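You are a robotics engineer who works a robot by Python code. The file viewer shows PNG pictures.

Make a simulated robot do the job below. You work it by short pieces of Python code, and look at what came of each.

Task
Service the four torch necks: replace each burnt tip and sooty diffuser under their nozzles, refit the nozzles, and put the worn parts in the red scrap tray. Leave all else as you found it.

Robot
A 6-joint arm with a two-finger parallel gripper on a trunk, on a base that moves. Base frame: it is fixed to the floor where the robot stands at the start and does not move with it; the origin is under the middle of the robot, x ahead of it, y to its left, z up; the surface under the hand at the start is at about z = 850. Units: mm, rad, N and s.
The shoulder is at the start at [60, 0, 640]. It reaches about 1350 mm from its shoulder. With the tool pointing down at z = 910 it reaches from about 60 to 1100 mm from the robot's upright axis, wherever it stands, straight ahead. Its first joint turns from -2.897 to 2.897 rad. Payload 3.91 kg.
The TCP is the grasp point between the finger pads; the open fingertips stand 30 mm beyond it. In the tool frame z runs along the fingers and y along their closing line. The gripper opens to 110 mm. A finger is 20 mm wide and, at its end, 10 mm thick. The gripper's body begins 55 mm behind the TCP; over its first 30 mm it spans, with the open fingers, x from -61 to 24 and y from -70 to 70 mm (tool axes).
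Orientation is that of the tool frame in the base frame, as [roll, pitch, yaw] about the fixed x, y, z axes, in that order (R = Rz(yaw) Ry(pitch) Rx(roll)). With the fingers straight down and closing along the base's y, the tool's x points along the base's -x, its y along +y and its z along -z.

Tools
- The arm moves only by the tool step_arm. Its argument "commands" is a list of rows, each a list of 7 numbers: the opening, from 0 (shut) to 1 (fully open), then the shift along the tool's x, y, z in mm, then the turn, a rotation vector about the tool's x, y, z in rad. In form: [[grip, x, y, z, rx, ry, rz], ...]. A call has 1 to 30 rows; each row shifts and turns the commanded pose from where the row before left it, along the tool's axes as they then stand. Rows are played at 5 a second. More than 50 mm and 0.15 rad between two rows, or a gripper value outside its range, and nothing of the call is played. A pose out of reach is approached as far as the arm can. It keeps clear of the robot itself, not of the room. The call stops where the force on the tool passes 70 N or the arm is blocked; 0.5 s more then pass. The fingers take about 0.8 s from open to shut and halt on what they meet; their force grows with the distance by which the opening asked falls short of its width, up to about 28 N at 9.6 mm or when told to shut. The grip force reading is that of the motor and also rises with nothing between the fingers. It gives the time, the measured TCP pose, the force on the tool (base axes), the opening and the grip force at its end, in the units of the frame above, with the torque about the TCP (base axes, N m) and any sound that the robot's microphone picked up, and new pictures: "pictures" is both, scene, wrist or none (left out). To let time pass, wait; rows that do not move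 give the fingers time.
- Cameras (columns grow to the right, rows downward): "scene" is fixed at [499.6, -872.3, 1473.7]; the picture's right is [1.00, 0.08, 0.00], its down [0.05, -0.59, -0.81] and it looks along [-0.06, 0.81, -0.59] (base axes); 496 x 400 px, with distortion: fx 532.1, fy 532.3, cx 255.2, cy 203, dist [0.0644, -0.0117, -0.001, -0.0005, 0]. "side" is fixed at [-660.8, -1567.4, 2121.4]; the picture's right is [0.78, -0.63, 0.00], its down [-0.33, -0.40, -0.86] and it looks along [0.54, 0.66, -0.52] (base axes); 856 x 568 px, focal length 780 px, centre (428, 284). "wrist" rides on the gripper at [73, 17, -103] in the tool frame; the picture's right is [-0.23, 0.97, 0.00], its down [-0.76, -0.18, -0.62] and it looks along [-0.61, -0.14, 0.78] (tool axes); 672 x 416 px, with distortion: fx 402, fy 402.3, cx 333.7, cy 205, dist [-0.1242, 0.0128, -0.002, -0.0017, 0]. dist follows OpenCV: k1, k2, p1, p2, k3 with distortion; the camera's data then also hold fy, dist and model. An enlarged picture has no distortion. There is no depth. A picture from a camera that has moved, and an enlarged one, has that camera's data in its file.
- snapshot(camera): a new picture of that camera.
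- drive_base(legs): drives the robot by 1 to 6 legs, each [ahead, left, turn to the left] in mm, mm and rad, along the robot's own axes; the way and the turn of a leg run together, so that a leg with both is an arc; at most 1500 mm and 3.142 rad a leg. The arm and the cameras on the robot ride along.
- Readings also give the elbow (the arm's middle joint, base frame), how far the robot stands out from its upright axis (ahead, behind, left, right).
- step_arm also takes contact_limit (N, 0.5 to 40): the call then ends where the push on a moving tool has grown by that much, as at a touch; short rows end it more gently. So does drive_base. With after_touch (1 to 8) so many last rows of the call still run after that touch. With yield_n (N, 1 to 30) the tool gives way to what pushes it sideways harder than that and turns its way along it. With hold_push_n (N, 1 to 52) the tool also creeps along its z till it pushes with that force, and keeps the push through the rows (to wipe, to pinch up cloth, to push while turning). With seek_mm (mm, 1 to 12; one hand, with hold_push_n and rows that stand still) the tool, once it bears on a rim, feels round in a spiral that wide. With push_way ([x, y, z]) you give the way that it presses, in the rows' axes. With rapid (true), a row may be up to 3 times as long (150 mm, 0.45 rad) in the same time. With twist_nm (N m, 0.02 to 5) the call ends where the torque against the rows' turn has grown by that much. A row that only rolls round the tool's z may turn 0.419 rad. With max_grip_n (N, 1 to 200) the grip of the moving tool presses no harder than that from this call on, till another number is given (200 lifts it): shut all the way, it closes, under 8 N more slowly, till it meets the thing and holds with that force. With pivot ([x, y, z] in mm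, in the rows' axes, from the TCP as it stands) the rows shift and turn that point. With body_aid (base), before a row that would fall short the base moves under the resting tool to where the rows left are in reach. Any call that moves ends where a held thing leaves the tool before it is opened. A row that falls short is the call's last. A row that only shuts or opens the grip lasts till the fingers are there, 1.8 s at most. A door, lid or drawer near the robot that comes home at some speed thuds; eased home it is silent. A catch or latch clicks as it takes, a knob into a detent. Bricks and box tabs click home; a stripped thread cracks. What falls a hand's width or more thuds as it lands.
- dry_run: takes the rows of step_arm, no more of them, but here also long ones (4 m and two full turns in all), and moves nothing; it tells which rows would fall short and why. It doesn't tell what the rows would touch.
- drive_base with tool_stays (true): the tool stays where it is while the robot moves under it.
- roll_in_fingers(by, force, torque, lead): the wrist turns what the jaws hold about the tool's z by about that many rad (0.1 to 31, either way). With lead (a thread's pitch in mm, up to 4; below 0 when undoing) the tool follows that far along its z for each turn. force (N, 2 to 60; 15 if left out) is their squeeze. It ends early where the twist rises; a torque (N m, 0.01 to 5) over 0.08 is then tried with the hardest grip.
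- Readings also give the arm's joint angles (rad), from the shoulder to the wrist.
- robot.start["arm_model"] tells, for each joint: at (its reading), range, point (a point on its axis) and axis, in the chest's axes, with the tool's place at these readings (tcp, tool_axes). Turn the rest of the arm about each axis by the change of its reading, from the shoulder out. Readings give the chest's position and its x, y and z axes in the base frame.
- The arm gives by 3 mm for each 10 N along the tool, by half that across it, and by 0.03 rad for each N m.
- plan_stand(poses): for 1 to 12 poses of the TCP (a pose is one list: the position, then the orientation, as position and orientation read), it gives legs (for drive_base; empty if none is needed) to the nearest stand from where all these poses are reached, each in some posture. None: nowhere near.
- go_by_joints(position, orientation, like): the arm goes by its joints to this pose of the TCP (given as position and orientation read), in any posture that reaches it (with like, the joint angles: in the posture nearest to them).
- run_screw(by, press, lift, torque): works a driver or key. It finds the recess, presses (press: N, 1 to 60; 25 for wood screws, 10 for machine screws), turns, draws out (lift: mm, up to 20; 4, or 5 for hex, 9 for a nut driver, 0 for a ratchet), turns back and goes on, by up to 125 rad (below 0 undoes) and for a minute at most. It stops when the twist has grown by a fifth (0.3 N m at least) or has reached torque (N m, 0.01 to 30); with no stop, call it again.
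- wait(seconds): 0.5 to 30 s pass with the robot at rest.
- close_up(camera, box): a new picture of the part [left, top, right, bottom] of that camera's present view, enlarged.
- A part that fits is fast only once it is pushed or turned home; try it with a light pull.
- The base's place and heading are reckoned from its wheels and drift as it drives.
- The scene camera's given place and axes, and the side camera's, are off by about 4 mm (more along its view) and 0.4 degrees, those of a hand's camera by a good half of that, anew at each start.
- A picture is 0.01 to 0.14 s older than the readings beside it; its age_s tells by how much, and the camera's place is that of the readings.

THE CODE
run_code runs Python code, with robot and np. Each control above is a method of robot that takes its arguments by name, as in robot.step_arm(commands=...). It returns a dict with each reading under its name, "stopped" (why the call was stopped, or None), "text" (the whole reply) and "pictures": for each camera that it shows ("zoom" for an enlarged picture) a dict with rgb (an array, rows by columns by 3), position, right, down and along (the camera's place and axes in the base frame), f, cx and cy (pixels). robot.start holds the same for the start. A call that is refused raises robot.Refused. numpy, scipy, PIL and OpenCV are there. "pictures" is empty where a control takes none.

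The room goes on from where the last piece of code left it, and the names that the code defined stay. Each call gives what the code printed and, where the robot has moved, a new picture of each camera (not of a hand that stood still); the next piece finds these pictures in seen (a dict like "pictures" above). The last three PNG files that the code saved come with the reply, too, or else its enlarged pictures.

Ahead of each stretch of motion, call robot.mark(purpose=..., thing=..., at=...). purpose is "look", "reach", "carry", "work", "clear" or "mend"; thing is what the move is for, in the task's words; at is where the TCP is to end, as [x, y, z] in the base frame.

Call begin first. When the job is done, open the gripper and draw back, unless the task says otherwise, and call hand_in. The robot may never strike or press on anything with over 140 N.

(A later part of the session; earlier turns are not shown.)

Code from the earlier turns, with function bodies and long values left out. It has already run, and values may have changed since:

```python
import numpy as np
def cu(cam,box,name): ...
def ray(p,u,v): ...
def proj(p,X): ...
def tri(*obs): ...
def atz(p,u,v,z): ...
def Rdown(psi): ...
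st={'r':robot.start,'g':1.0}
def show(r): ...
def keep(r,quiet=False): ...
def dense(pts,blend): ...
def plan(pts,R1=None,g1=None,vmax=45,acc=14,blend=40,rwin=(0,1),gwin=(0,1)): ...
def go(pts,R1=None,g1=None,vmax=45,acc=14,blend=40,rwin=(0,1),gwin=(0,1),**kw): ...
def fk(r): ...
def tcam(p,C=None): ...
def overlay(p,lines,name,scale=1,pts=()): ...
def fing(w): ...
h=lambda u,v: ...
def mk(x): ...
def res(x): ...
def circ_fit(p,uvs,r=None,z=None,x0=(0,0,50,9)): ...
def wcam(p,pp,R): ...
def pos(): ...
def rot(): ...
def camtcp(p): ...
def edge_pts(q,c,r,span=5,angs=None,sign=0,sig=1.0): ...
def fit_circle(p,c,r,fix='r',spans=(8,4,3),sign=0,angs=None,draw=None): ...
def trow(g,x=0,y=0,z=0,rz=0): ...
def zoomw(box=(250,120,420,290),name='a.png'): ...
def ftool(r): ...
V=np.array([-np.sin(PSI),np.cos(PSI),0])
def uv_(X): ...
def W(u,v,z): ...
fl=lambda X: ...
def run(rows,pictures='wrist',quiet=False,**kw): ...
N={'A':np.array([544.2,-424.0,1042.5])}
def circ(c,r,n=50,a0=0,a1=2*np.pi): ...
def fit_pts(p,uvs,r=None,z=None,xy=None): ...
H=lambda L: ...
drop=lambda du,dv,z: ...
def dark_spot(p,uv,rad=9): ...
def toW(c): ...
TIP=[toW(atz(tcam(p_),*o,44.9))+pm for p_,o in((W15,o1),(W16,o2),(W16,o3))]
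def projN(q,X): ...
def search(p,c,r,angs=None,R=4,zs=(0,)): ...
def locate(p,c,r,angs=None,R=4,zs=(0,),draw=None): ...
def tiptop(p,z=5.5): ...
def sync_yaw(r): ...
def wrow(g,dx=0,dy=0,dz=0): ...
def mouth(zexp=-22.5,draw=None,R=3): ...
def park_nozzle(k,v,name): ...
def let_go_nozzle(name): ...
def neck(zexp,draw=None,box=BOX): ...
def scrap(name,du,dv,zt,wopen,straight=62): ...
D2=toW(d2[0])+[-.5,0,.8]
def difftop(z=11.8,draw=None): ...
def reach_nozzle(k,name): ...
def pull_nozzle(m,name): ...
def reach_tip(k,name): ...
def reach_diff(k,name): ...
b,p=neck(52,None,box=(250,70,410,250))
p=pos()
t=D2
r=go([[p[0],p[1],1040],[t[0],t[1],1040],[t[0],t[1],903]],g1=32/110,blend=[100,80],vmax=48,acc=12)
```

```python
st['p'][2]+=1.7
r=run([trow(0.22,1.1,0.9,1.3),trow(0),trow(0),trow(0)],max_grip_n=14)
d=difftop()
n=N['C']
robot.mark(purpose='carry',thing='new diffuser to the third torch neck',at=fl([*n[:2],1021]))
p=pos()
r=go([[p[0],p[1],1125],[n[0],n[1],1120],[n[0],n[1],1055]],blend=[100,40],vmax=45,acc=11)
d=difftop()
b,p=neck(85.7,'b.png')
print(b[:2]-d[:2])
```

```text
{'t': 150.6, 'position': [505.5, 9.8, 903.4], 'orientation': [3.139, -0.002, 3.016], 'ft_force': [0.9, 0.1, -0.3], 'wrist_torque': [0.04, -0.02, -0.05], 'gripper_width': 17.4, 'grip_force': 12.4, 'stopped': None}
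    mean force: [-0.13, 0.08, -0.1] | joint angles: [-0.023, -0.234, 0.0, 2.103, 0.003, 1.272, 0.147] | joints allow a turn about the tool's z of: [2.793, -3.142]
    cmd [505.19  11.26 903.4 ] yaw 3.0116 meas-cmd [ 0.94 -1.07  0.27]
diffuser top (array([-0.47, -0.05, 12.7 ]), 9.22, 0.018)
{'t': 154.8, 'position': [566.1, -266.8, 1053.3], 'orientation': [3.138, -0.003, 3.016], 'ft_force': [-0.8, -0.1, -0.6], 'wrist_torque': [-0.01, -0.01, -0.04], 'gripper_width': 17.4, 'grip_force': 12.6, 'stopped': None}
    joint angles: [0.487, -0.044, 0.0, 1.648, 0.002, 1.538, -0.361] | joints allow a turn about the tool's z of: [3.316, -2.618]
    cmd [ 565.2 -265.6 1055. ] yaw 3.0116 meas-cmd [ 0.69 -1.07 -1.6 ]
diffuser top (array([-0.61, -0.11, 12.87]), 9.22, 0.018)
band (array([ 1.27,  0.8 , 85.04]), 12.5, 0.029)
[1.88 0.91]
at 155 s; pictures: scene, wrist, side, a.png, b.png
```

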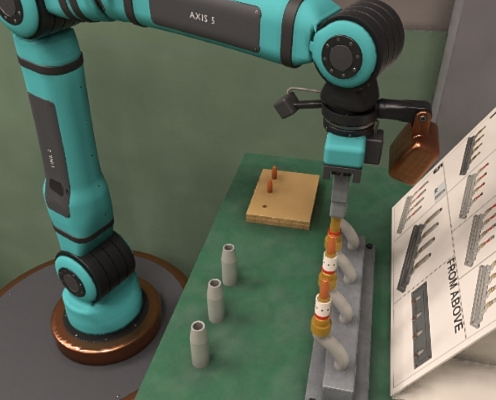

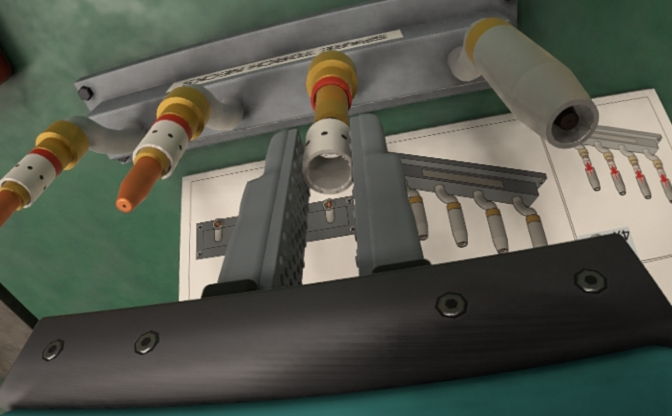

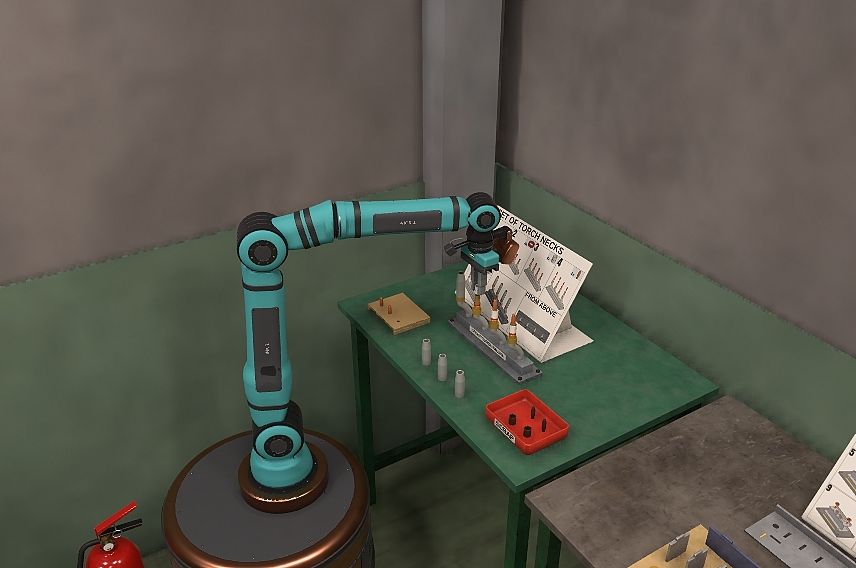

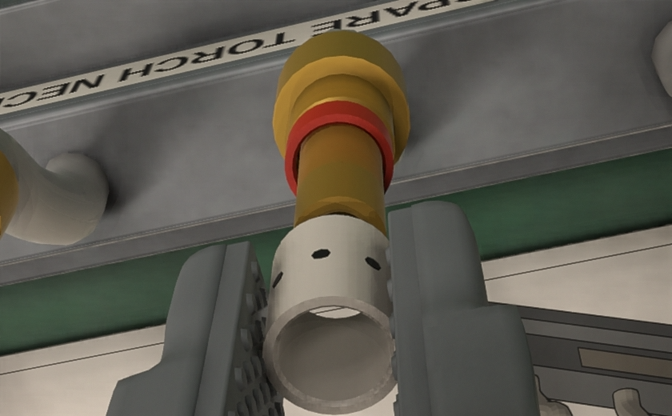

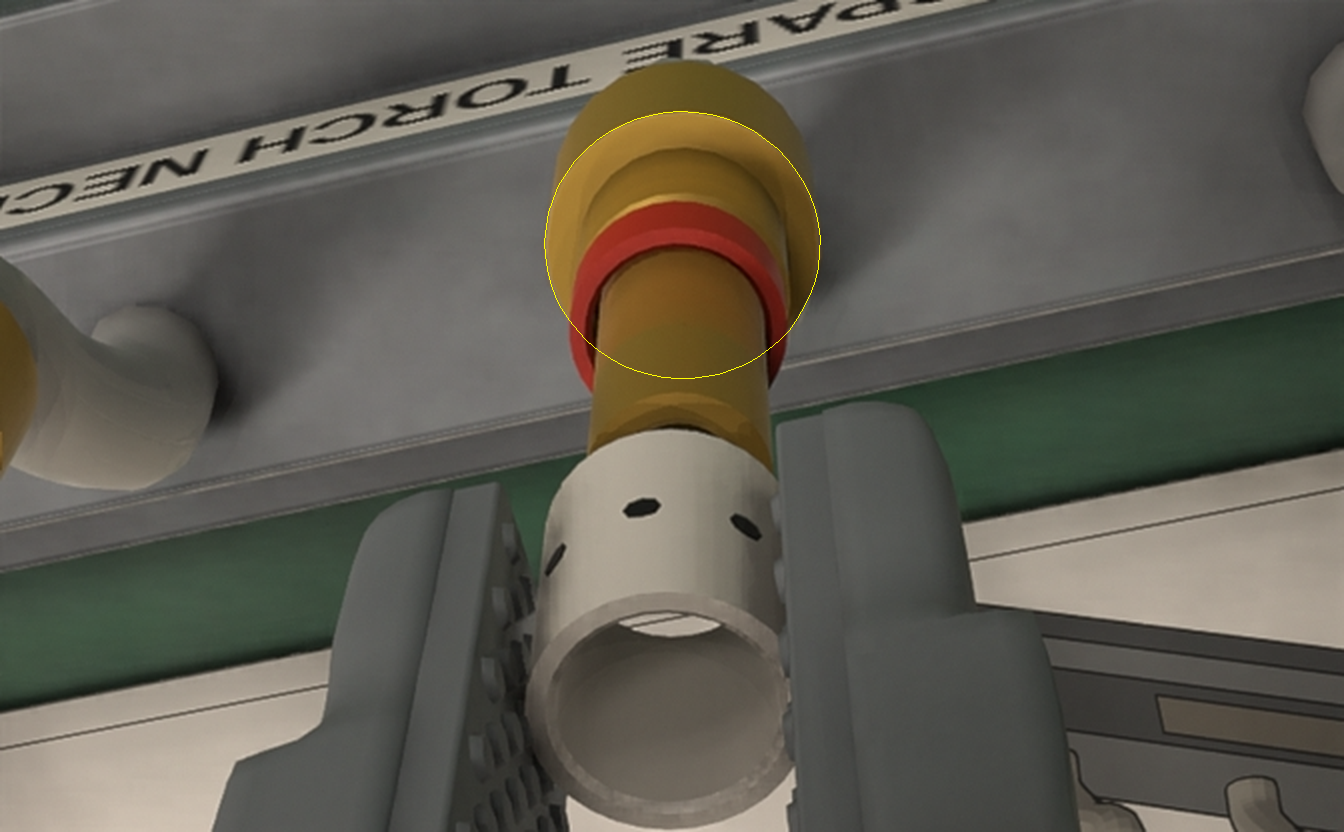

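```python
robot.mark(purpose='work',thing='new diffuser onto the third torch neck',at=fl([*n[:2],1022]))
r=run([trow(0,1.15,0.55,3)])
b,p=neck(82,'b.png')
e=b[:2]-[-.6,-.15];print(e)
if np.linalg.norm(e)<1.0:
    r=run([trow(0,e[0]*.6,e[1]*.6,1.5),trow(0,z=2),trow(0,z=2.5)]+[trow(0,z=4.2)]*5+[trow(0,z=2)]*4,contact_limit=8)
    b,p=neck(r['position'][2]-969.3,'b.png',box=(250,50,410,250));difftop(12.8)
    S6=cu('side',[450,265,530,345],'c.png')
```

```text
{'t': 155.4, 'position': [564.7, -265.3, 1051.7], 'orientation': [3.138, -0.002, 3.016], 'ft_force': [0.7, -1.1, -0.1], 'wrist_torque': [-0.01, 0.01, 0.0], 'gripper_width': 17.4, 'grip_force': 12.5, 'stopped': None}
    joint angles: [0.485, -0.047, 0.0, 1.656, 0.002, 1.532, -0.36] | joints allow a turn about the tool's z of: [3.316, -2.618]
    cmd [ 564.13 -264.91 1052.  ] yaw 3.0116 meas-cmd [ 0.62  0.19 -0.27]
band (array([-0.31, -0.85, 82.59]), 12.5, 0.03)
[ 0.29 -0.7 ]
{'t': 158.6, 'position': [564.1, -265.9, 1022.6], 'orientation': [3.138, -0.002, 3.016], 'ft_force': [0.3, -0.1, 2.2], 'wrist_torque': [-0.03, 0.03, -0.02], 'gripper_width': 17.4, 'grip_force': 12.4, 'stopped': "stopped in row 12: the force on the tool changed by as much as was asked; the commanded pose now lies on the row's line, as far along as the tool got"}
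    joint angles: [0.487, -0.047, 0.0, 1.712, 0.002, 1.477, -0.361] | joints allow a turn about the tool's z of: [3.316, -2.618] | stopped in row 12: the force on the tool changed by as much as was asked; the commanded pose now lies on the row's line, as far along as the tool got
    cmd [ 563.9  -265.3  1022.34] yaw 3.0116 meas-cmd [ 0.66 -0.13  0.  ]
band (array([-0.7 ,  0.01, 52.5 ]), 12.5, 0.048)
diffuser top (array([-1.7 , -1.05, 12.95]), 9.22, 0.078)
{'position': array([ -660.8, -1567.4,  2121.4]), 'right': array([ 0.78, -0.63,  0.  ]), 'down': array([-0.33, -0.4 , -0.86]), 'along': array([ 0.54,  0.66, -0.52]), 'f': 5540.0, 'cx': -12.2, 'cy': 134.9, 'age_s': 0.04} (568, 856, 3)
at 159 s; pictures: scene, wrist, side, b.png, a.png, c.png
```

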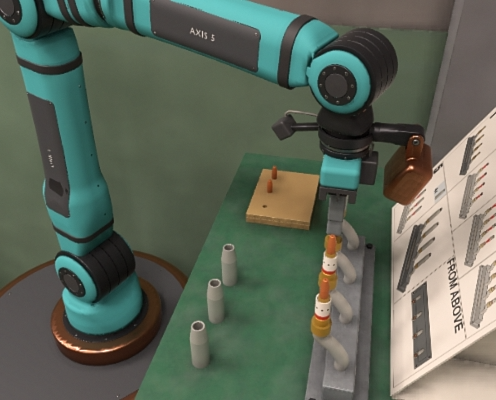

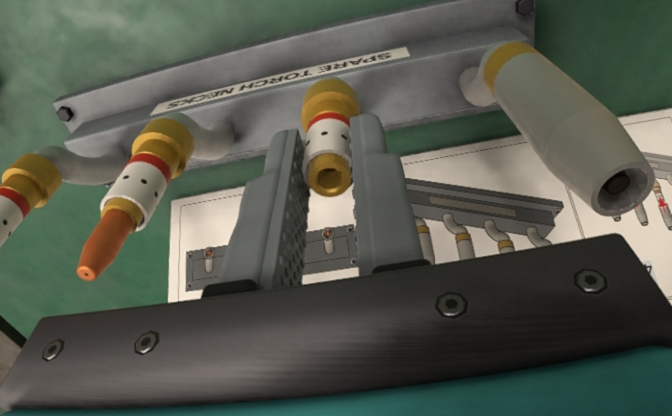

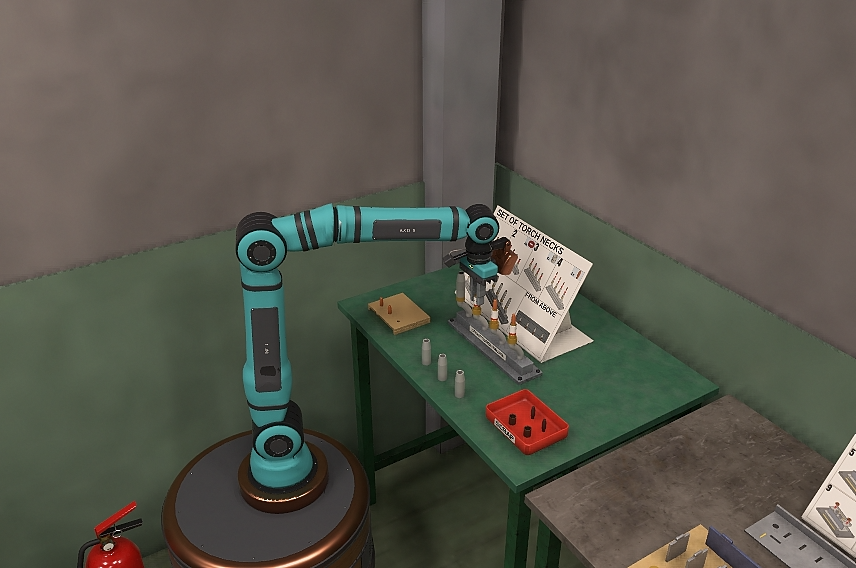

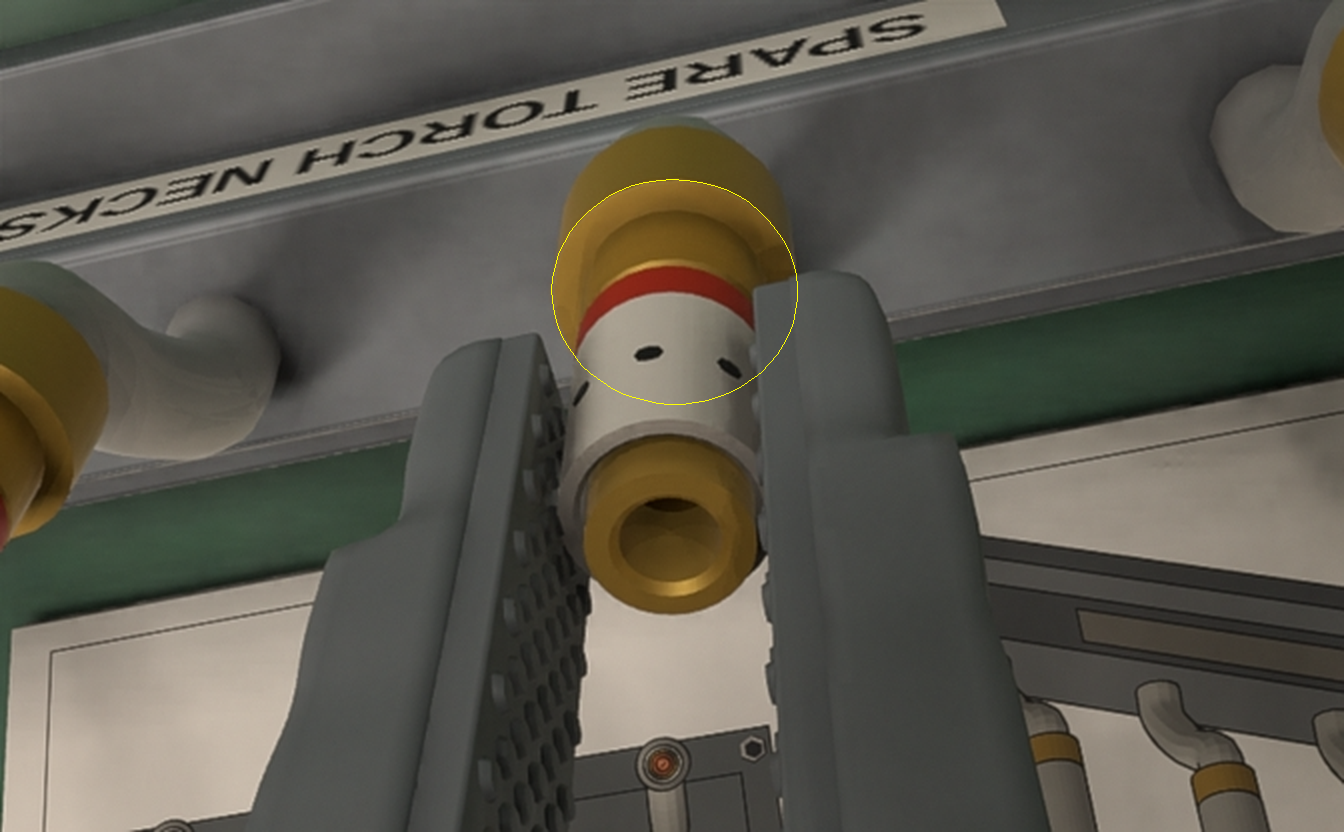

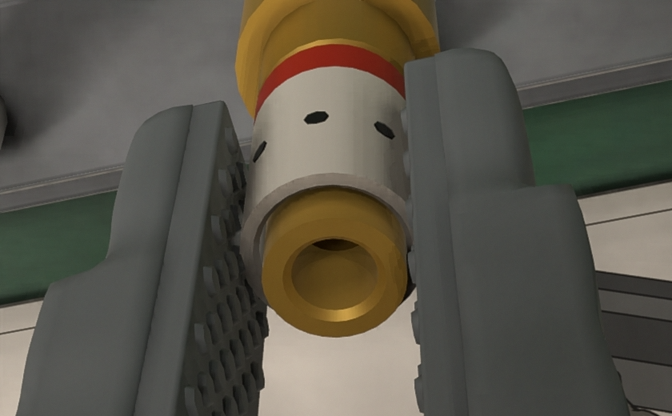

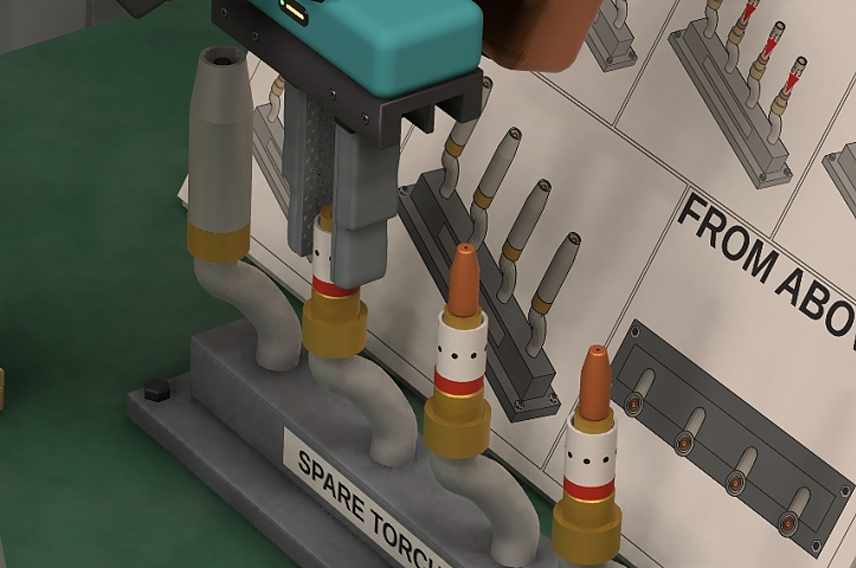

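```python
N['C']=np.array([564.3,-265.5,1042.4])
robot.mark(purpose='clear',thing='new diffuser on the third torch neck',at=fl(pos()+[0,0,65]))
run([trow(.24),trow(.30)],quiet=True,max_grip_n=200)
t=TIP[1];p=pos()
robot.mark(purpose='reach',thing='new tip on the board',at=fl(t+[0,0,5.5]))
r=go([[p[0],p[1],1105],[t[0],t[1],1090],t+[0,0,7.5]],g1=24/110,gwin=(0.2,0.7),blend=[30,110],vmax=45,acc=11)
Wt=zoomw((280,90,520,215),'a.png');q=tcam(Wt)
oa=dark_spot(Wt,proj(q,[-.7,0,7.5]),14);ob=dark_spot(Wt,proj(q,[-.7,50,7.5]),14)
def pair(q,oa,ob,d=50):
    f=lambda z:np.linalg.norm(atz(q,*oa,z)-atz(q,*ob,z));z=7+(d-f(7))/(f(8)-f(7));return atz(q,*oa,z),atz(q,*ob,z)
ta,tb=pair(q,oa,ob);print(oa,ob,ta,tb)
overlay(q,[circ(ta,3.2),circ(tb,3.2),circ(ta+[0,0,27],5.5),circ(tb+[0,0,27],5.5)],'b.png',2)
```

```text
{'t': 163.8, 'position': [456.1, -7.8, 902.0], 'orientation': [3.142, 0.0, 3.016], 'ft_force': [-0.6, 0.3, 0.2], 'wrist_torque': [0.0, -0.03, 0.02], 'gripper_width': 23.6, 'grip_force': 0.1, 'stopped': None}
    joint angles: [0.019, -0.323, 0.0, 2.176, 0.0, 1.286, 0.106] | joints allow a turn about the tool's z of: [2.793, -2.967]
    cmd [456.23  -8.77 903.8 ] yaw 3.0116 meas-cmd [ 0.05  0.54 -1.22]
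(np.float64(122.21698113207547), np.float64(304.30943396226417)) (np.float64(547.0381861575179), np.float64(226.63752983293557)) [-1.02 -1.6   6.13] [-0.97 48.4   6.13]
at 164 s; pictures: scene, wrist, side, a.png, b.png
```

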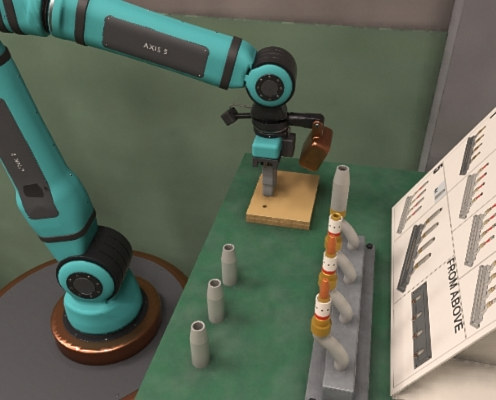

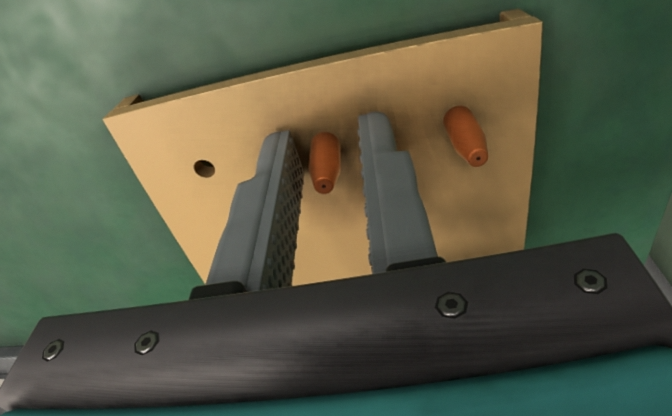

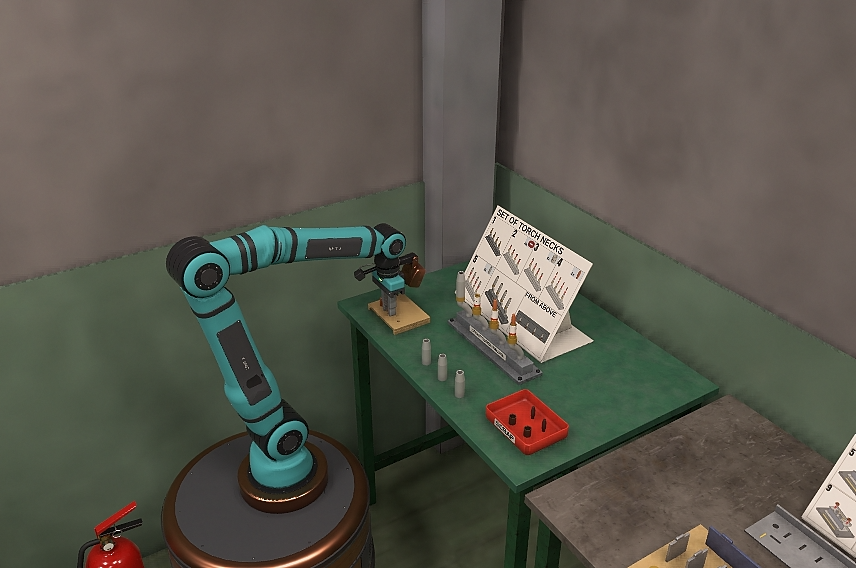

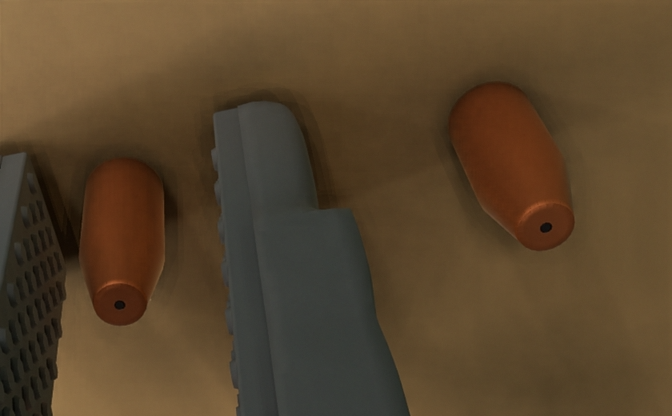

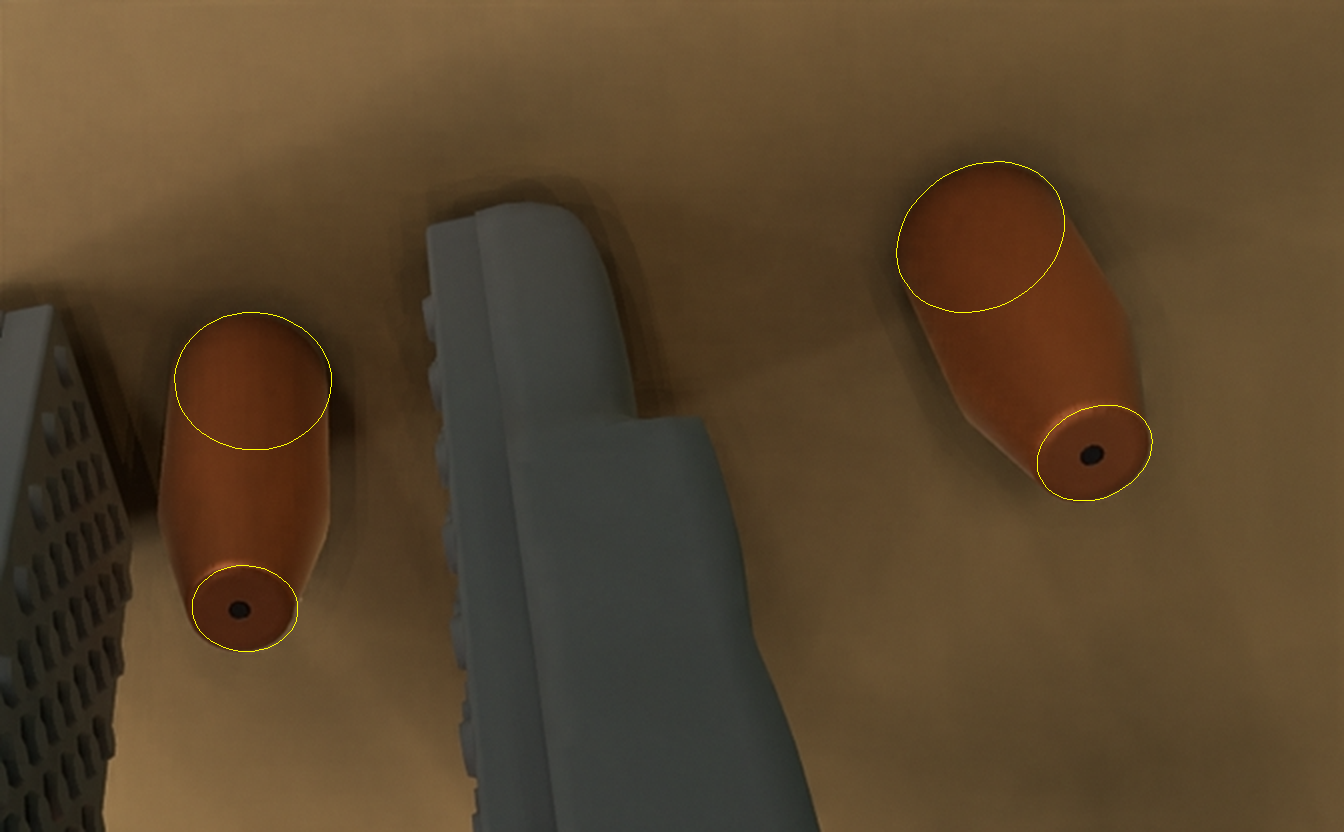

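```python
def spot(p,uv,rad=18):
    o=dark_spot(p,uv,rad)
    for _ in range(2): o=dark_spot(p,o,10)
    return o
oa=spot(Wt,oa);ob=spot(Wt,ob);ta,tb=pair(q,oa,ob);print(ta,tb)
r=run([trow(.15,0,(ta[1]+.15)*.7,0),trow(0),trow(0),trow(0)])
assert 8.5<r['gripper_width']<11
Wt=zoomw((280,90,520,215),None);q=tcam(Wt)
ob=spot(Wt,proj(q,[-.7,50,6]));oa=spot(Wt,proj(q,[-.7,0,6]));ta,tb=pair(q,oa,ob);print('held',ta,tb)
TIP[2]=toW(tb)+(np.array(r['position'])-pos())*.5
def carry_tip(k,name):
    n=N[k]
    robot.mark(purpose='carry',thing='new tip to the '+name,at=fl([*n[:2],1046]))
    r=run([trow(0,z=-3),trow(0,z=-5),trow(0,z=-5)],contact_limit=8)
    assert not r['stopped']
    p=pos()
    r=go([[p[0],p[1],1130],[n[0],n[1],1122],[n[0],n[1],1063]],blend=[100,35],vmax=45,acc=11)
    b,p=neck(93.7,'b.png');q=tcam(p);h_=atz(q,*spot(p,proj(q,ta)),ta[2]);print('held',h_,'err',b[:2]-h_[:2]);return b,h_
b,h_=carry_tip('C','third torch neck')
```

```text
[-0.69 -1.86  5.73] [-0.72 48.14  5.73]
{'t': 164.8, 'position': [454.7, -9.4, 902.6], 'orientation': [3.142, 0.0, 3.016], 'ft_force': [-0.5, -0.5, 0.0], 'wrist_torque': [-0.02, 0.0, -0.02], 'gripper_width': 9.4, 'grip_force': 27.5, 'stopped': None}
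    mean force: [0.1, 0.14, -0.09] | joint angles: [0.023, -0.323, 0.0, 2.176, 0.0, 1.288, 0.103] | joints allow a turn about the tool's z of: [2.793, -2.967]
    cmd [456.08  -9.96 903.8 ] yaw 3.0116 meas-cmd [-0.63  0.58 -0.84]
held [-1.19 -0.16  6.46] [-1.15 49.84  6.46]
{'t': 165.9, 'position': [456.0, -10.0, 916.8], 'orientation': [3.142, 0.0, 3.016], 'ft_force': [-0.9, 0.1, -1.2], 'wrist_torque': [0.01, -0.03, -0.02], 'gripper_width': 9.4, 'grip_force': 28.1, 'stopped': None}
    joint angles: [0.026, -0.328, 0.0, 2.155, 0.0, 1.312, 0.099] | joints allow a turn about the tool's z of: [2.793, -2.967]
    cmd [456.08  -9.96 916.8 ] yaw 3.0116 meas-cmd [ 0.12 -0.27 -0.72]
{'t': 170.1, 'position': [563.9, -265.9, 1061.9], 'orientation': [3.14, 0.0, 3.016], 'ft_force': [-0.1, -1.0, 0.2], 'wrist_torque': [-0.01, 0.01, 0.0], 'gripper_width': 9.4, 'grip_force': 27.6, 'stopped': None}
    joint angles: [0.485, -0.047, 0.0, 1.637, 0.002, 1.55, -0.36] | joints allow a turn about the tool's z of: [3.316, -2.618]
    cmd [ 564.3 -265.5 1063. ] yaw 3.0116 meas-cmd [-0.29  0.11 -0.6 ]
band (array([-0.53,  0.37, 93.58]), 12.5, 0.031)
held [-1.23 -0.14  6.46] err [0.7  0.51]
at 170 s; pictures: scene, wrist, side, a.png, b.png
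```

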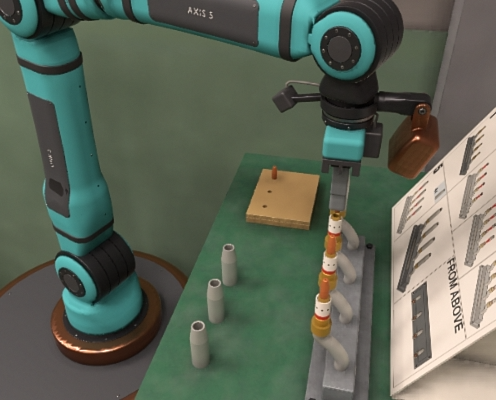

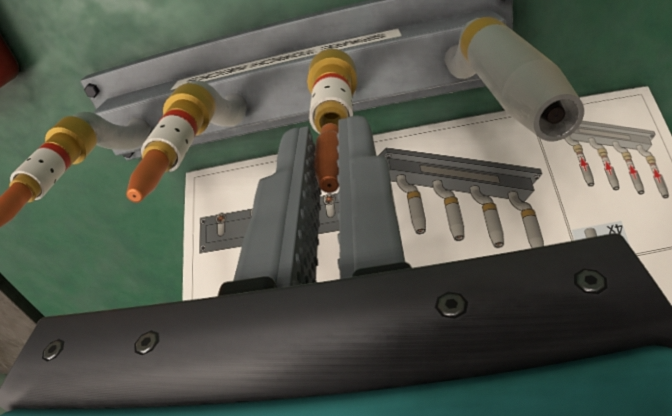

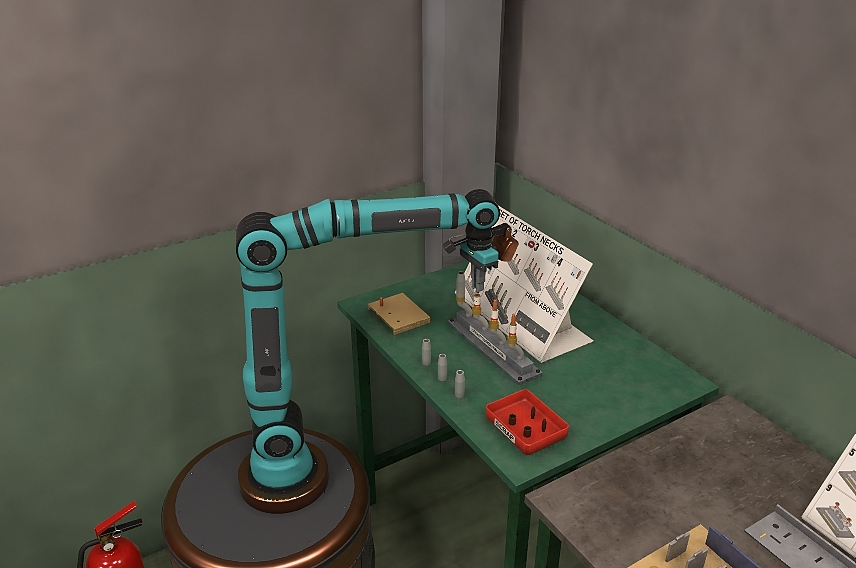

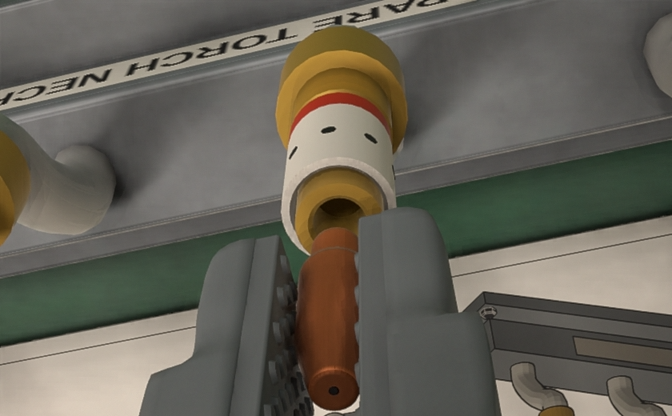

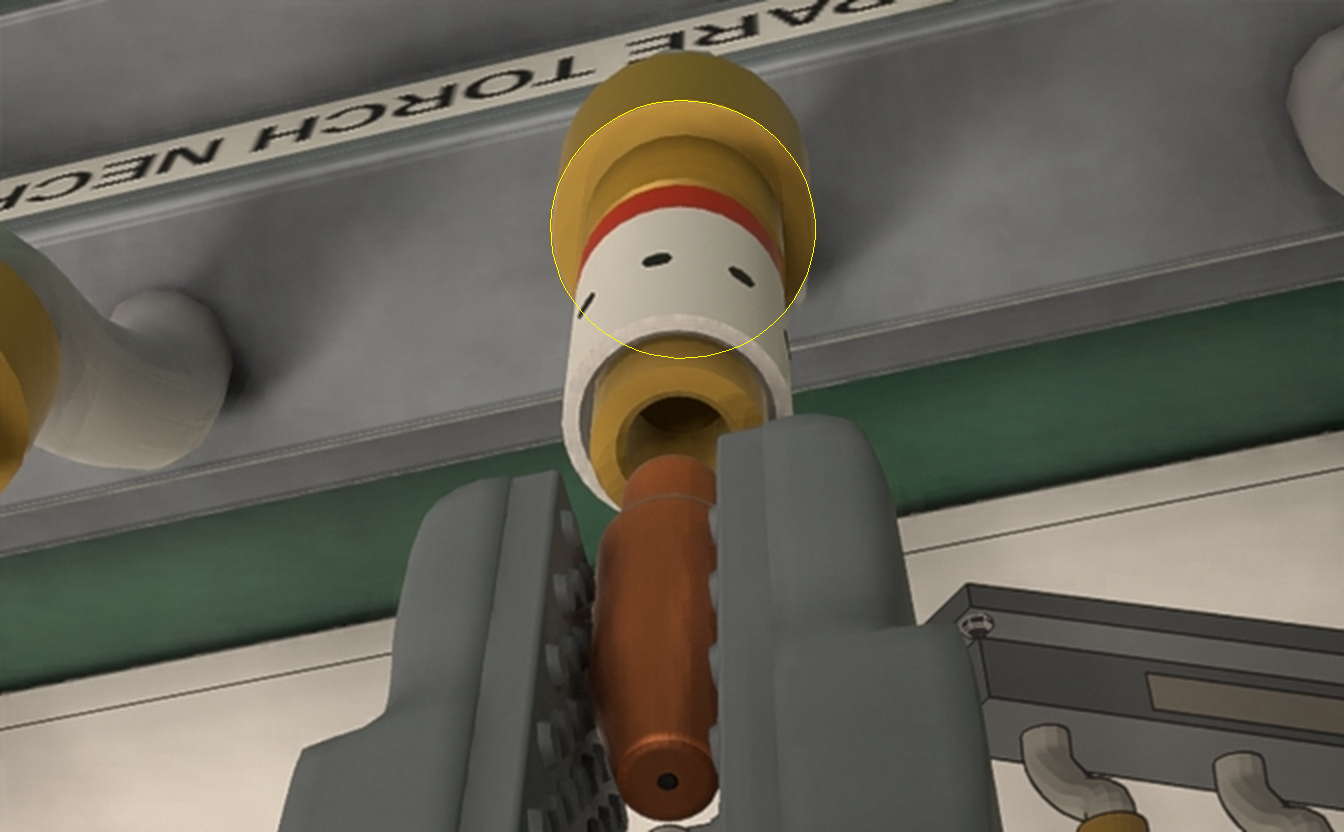

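```python
robot.mark(purpose='work',thing='new tip into the third torch neck',at=fl([*N['C'][:2],1046]))
r=run([trow(0,0.3,0.25,3),trow(0,z=3)]+[trow(0,z=2.5)]*7,contact_limit=10)
b,p=neck(r['position'][2]-969.3,'b.png');q=tcam(p);h_=atz(q,*spot(p,proj(q,ta)),ta[2]);print('held',h_,'top above band',b[2]-h_[2])
```

```text
{'t': 172.5, 'position': [562.7, -265.4, 1046.0], 'orientation': [3.142, 0.0, 3.016], 'ft_force': [0.3, -0.5, 0.3], 'wrist_torque': [0.01, -0.01, 0.01], 'gripper_width': 9.4, 'grip_force': 28.3, 'stopped': "stopped in row 9: the force on the tool changed by as much as was asked; the commanded pose now lies on the row's line, as far along as the tool got"}
    joint angles: [0.485, -0.049, 0.0, 1.669, 0.0, 1.518, -0.36] | joints allow a turn about the tool's z of: [3.316, -2.618] | stopped in row 9: the force on the tool changed by as much as was asked; the commanded pose now lies on the row's line, as far along as the tool got
    cmd [ 564.03 -265.21 1046.12] yaw 3.0116 meas-cmd [-0.47 -0.05  0.  ]
band (array([-0.9 , -0.35, 77.11]), 12.5, 0.03)
held [-1.34 -0.2   6.46] top above band 70.64579778146543
at 173 s; pictures: scene, wrist, side, a.png, b.png
```

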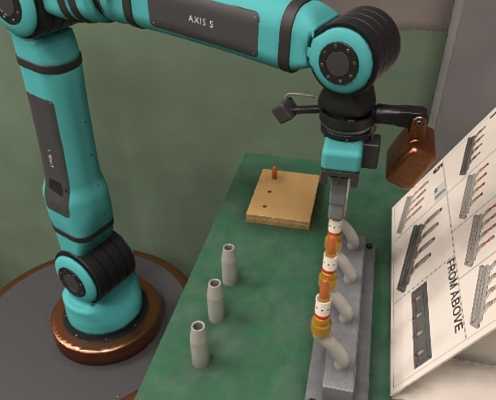

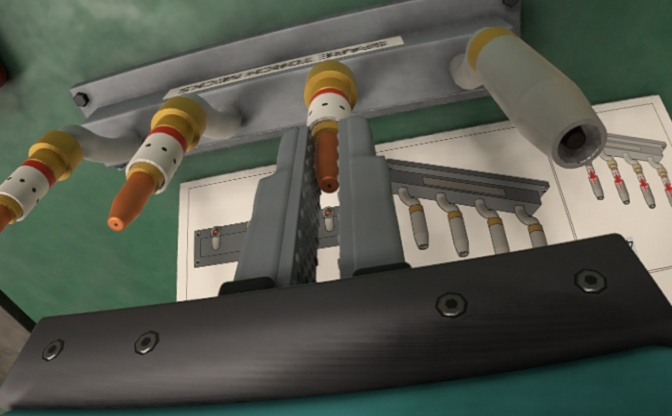

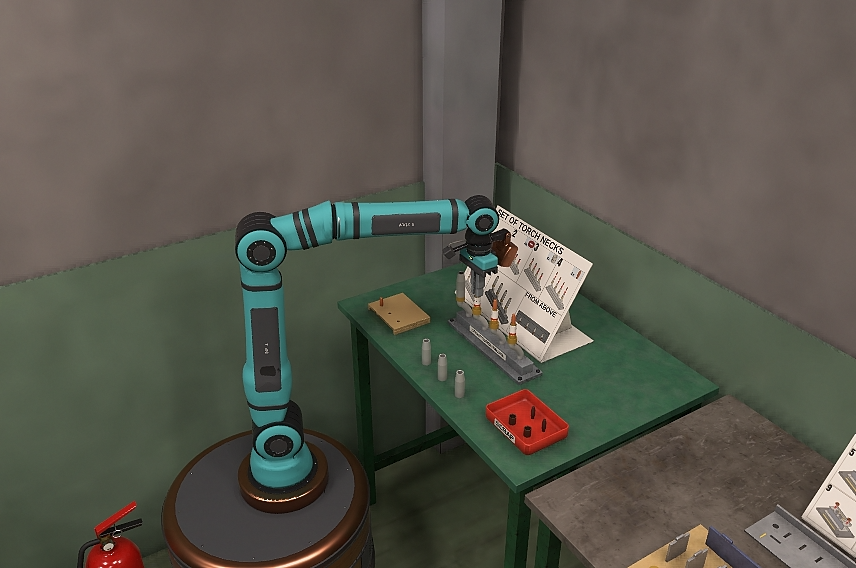

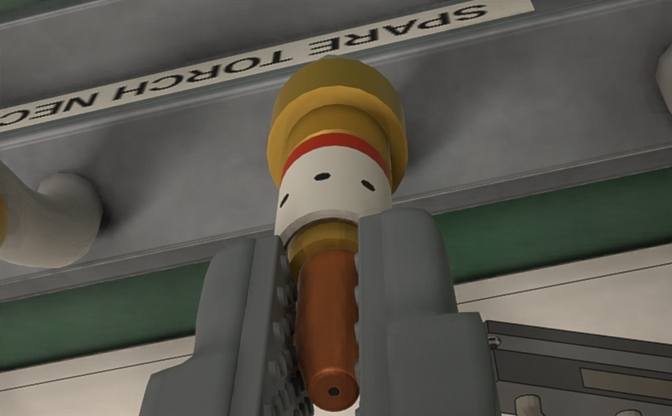

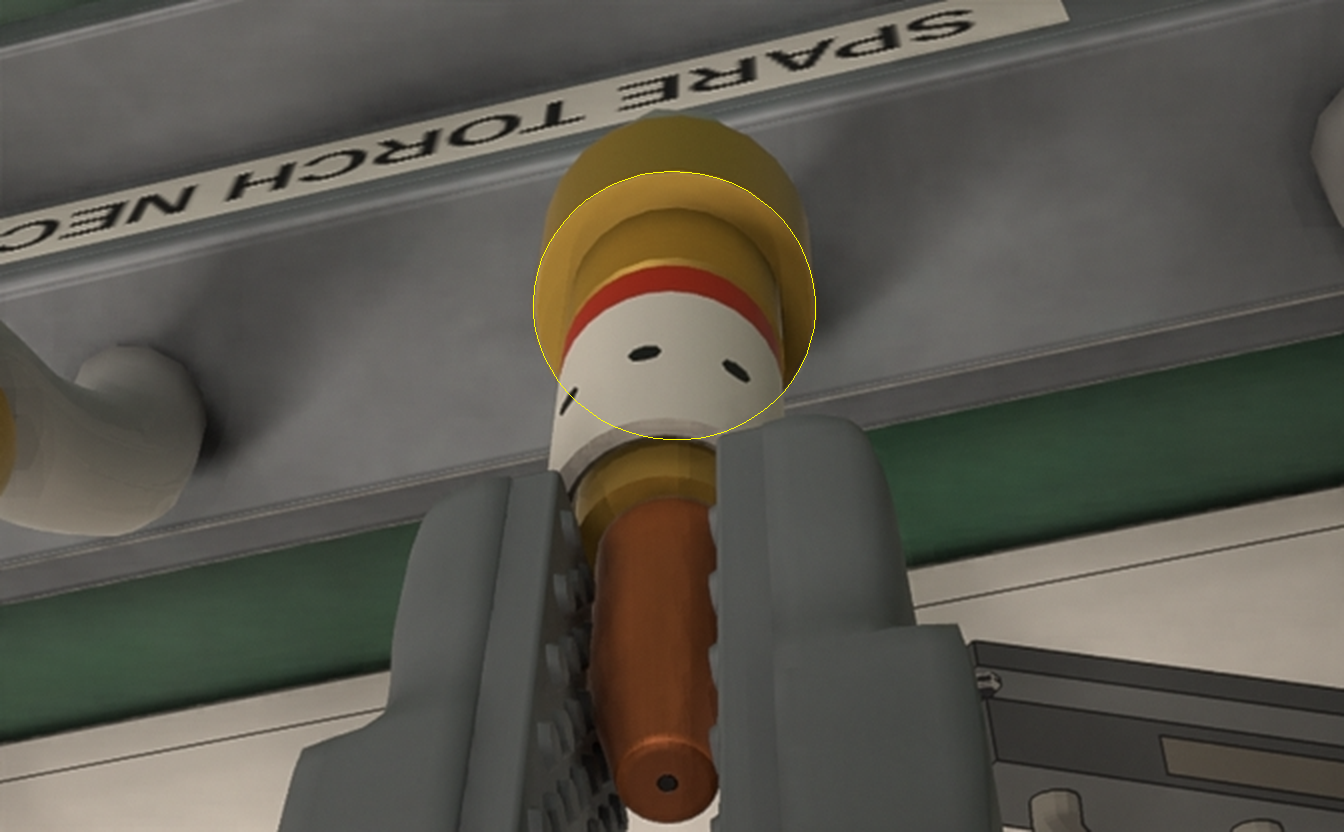

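```python
robot.mark(purpose='clear',thing='new tip in the third torch neck',at=fl(pos()+[0,0,45]))
run([trow(.16),trow(.23)],quiet=True)
N['D']=N['C']+80*V
def mouth(zexp=-22.8,draw=None,R=3):
    p=zoomw((250,120,420,290),'a.png');best=None
    c0=search(p,[-.7,0,zexp],9,None,R,zs=(-2,-1,0,1,2))
    c1=search(p,[-.7,0,zexp],7.15,None,R,zs=(-2,-1,0,1,2))
    for c in (c0,c1):
        b=fit_circle(p,c,9,spans=(4,3,2))
        if best is None or b[2]<best[2]: best=b
    if draw: overlay(tcam(p),[circ(best[0],9)],draw,2)
    print('mouth',best);return best[0]
m=reach_nozzle('D','nozzle of the fourth torch neck')
```

```text
{'t': 175.8, 'position': [575.4, -184.8, 1021.4], 'orientation': [3.139, -0.002, 3.016], 'ft_force': [-0.5, 0.5, 0.2], 'wrist_torque': [0.02, 0.02, -0.01], 'gripper_width': 42.4, 'grip_force': 0.1, 'stopped': None}
    joint angles: [0.347, -0.087, 0.0, 1.754, 0.003, 1.475, -0.222] | joints allow a turn about the tool's z of: [3.142, -2.793]
    cmd [ 574.91 -186.21 1020.  ] yaw 3.0116 meas-cmd [0.13 1.55 1.4 ]
mouth (array([ -1.28,  -0.66, -21.47]), 9.0, 0.023)
at 176 s; pictures: scene, wrist, side, a.png, b.png
```

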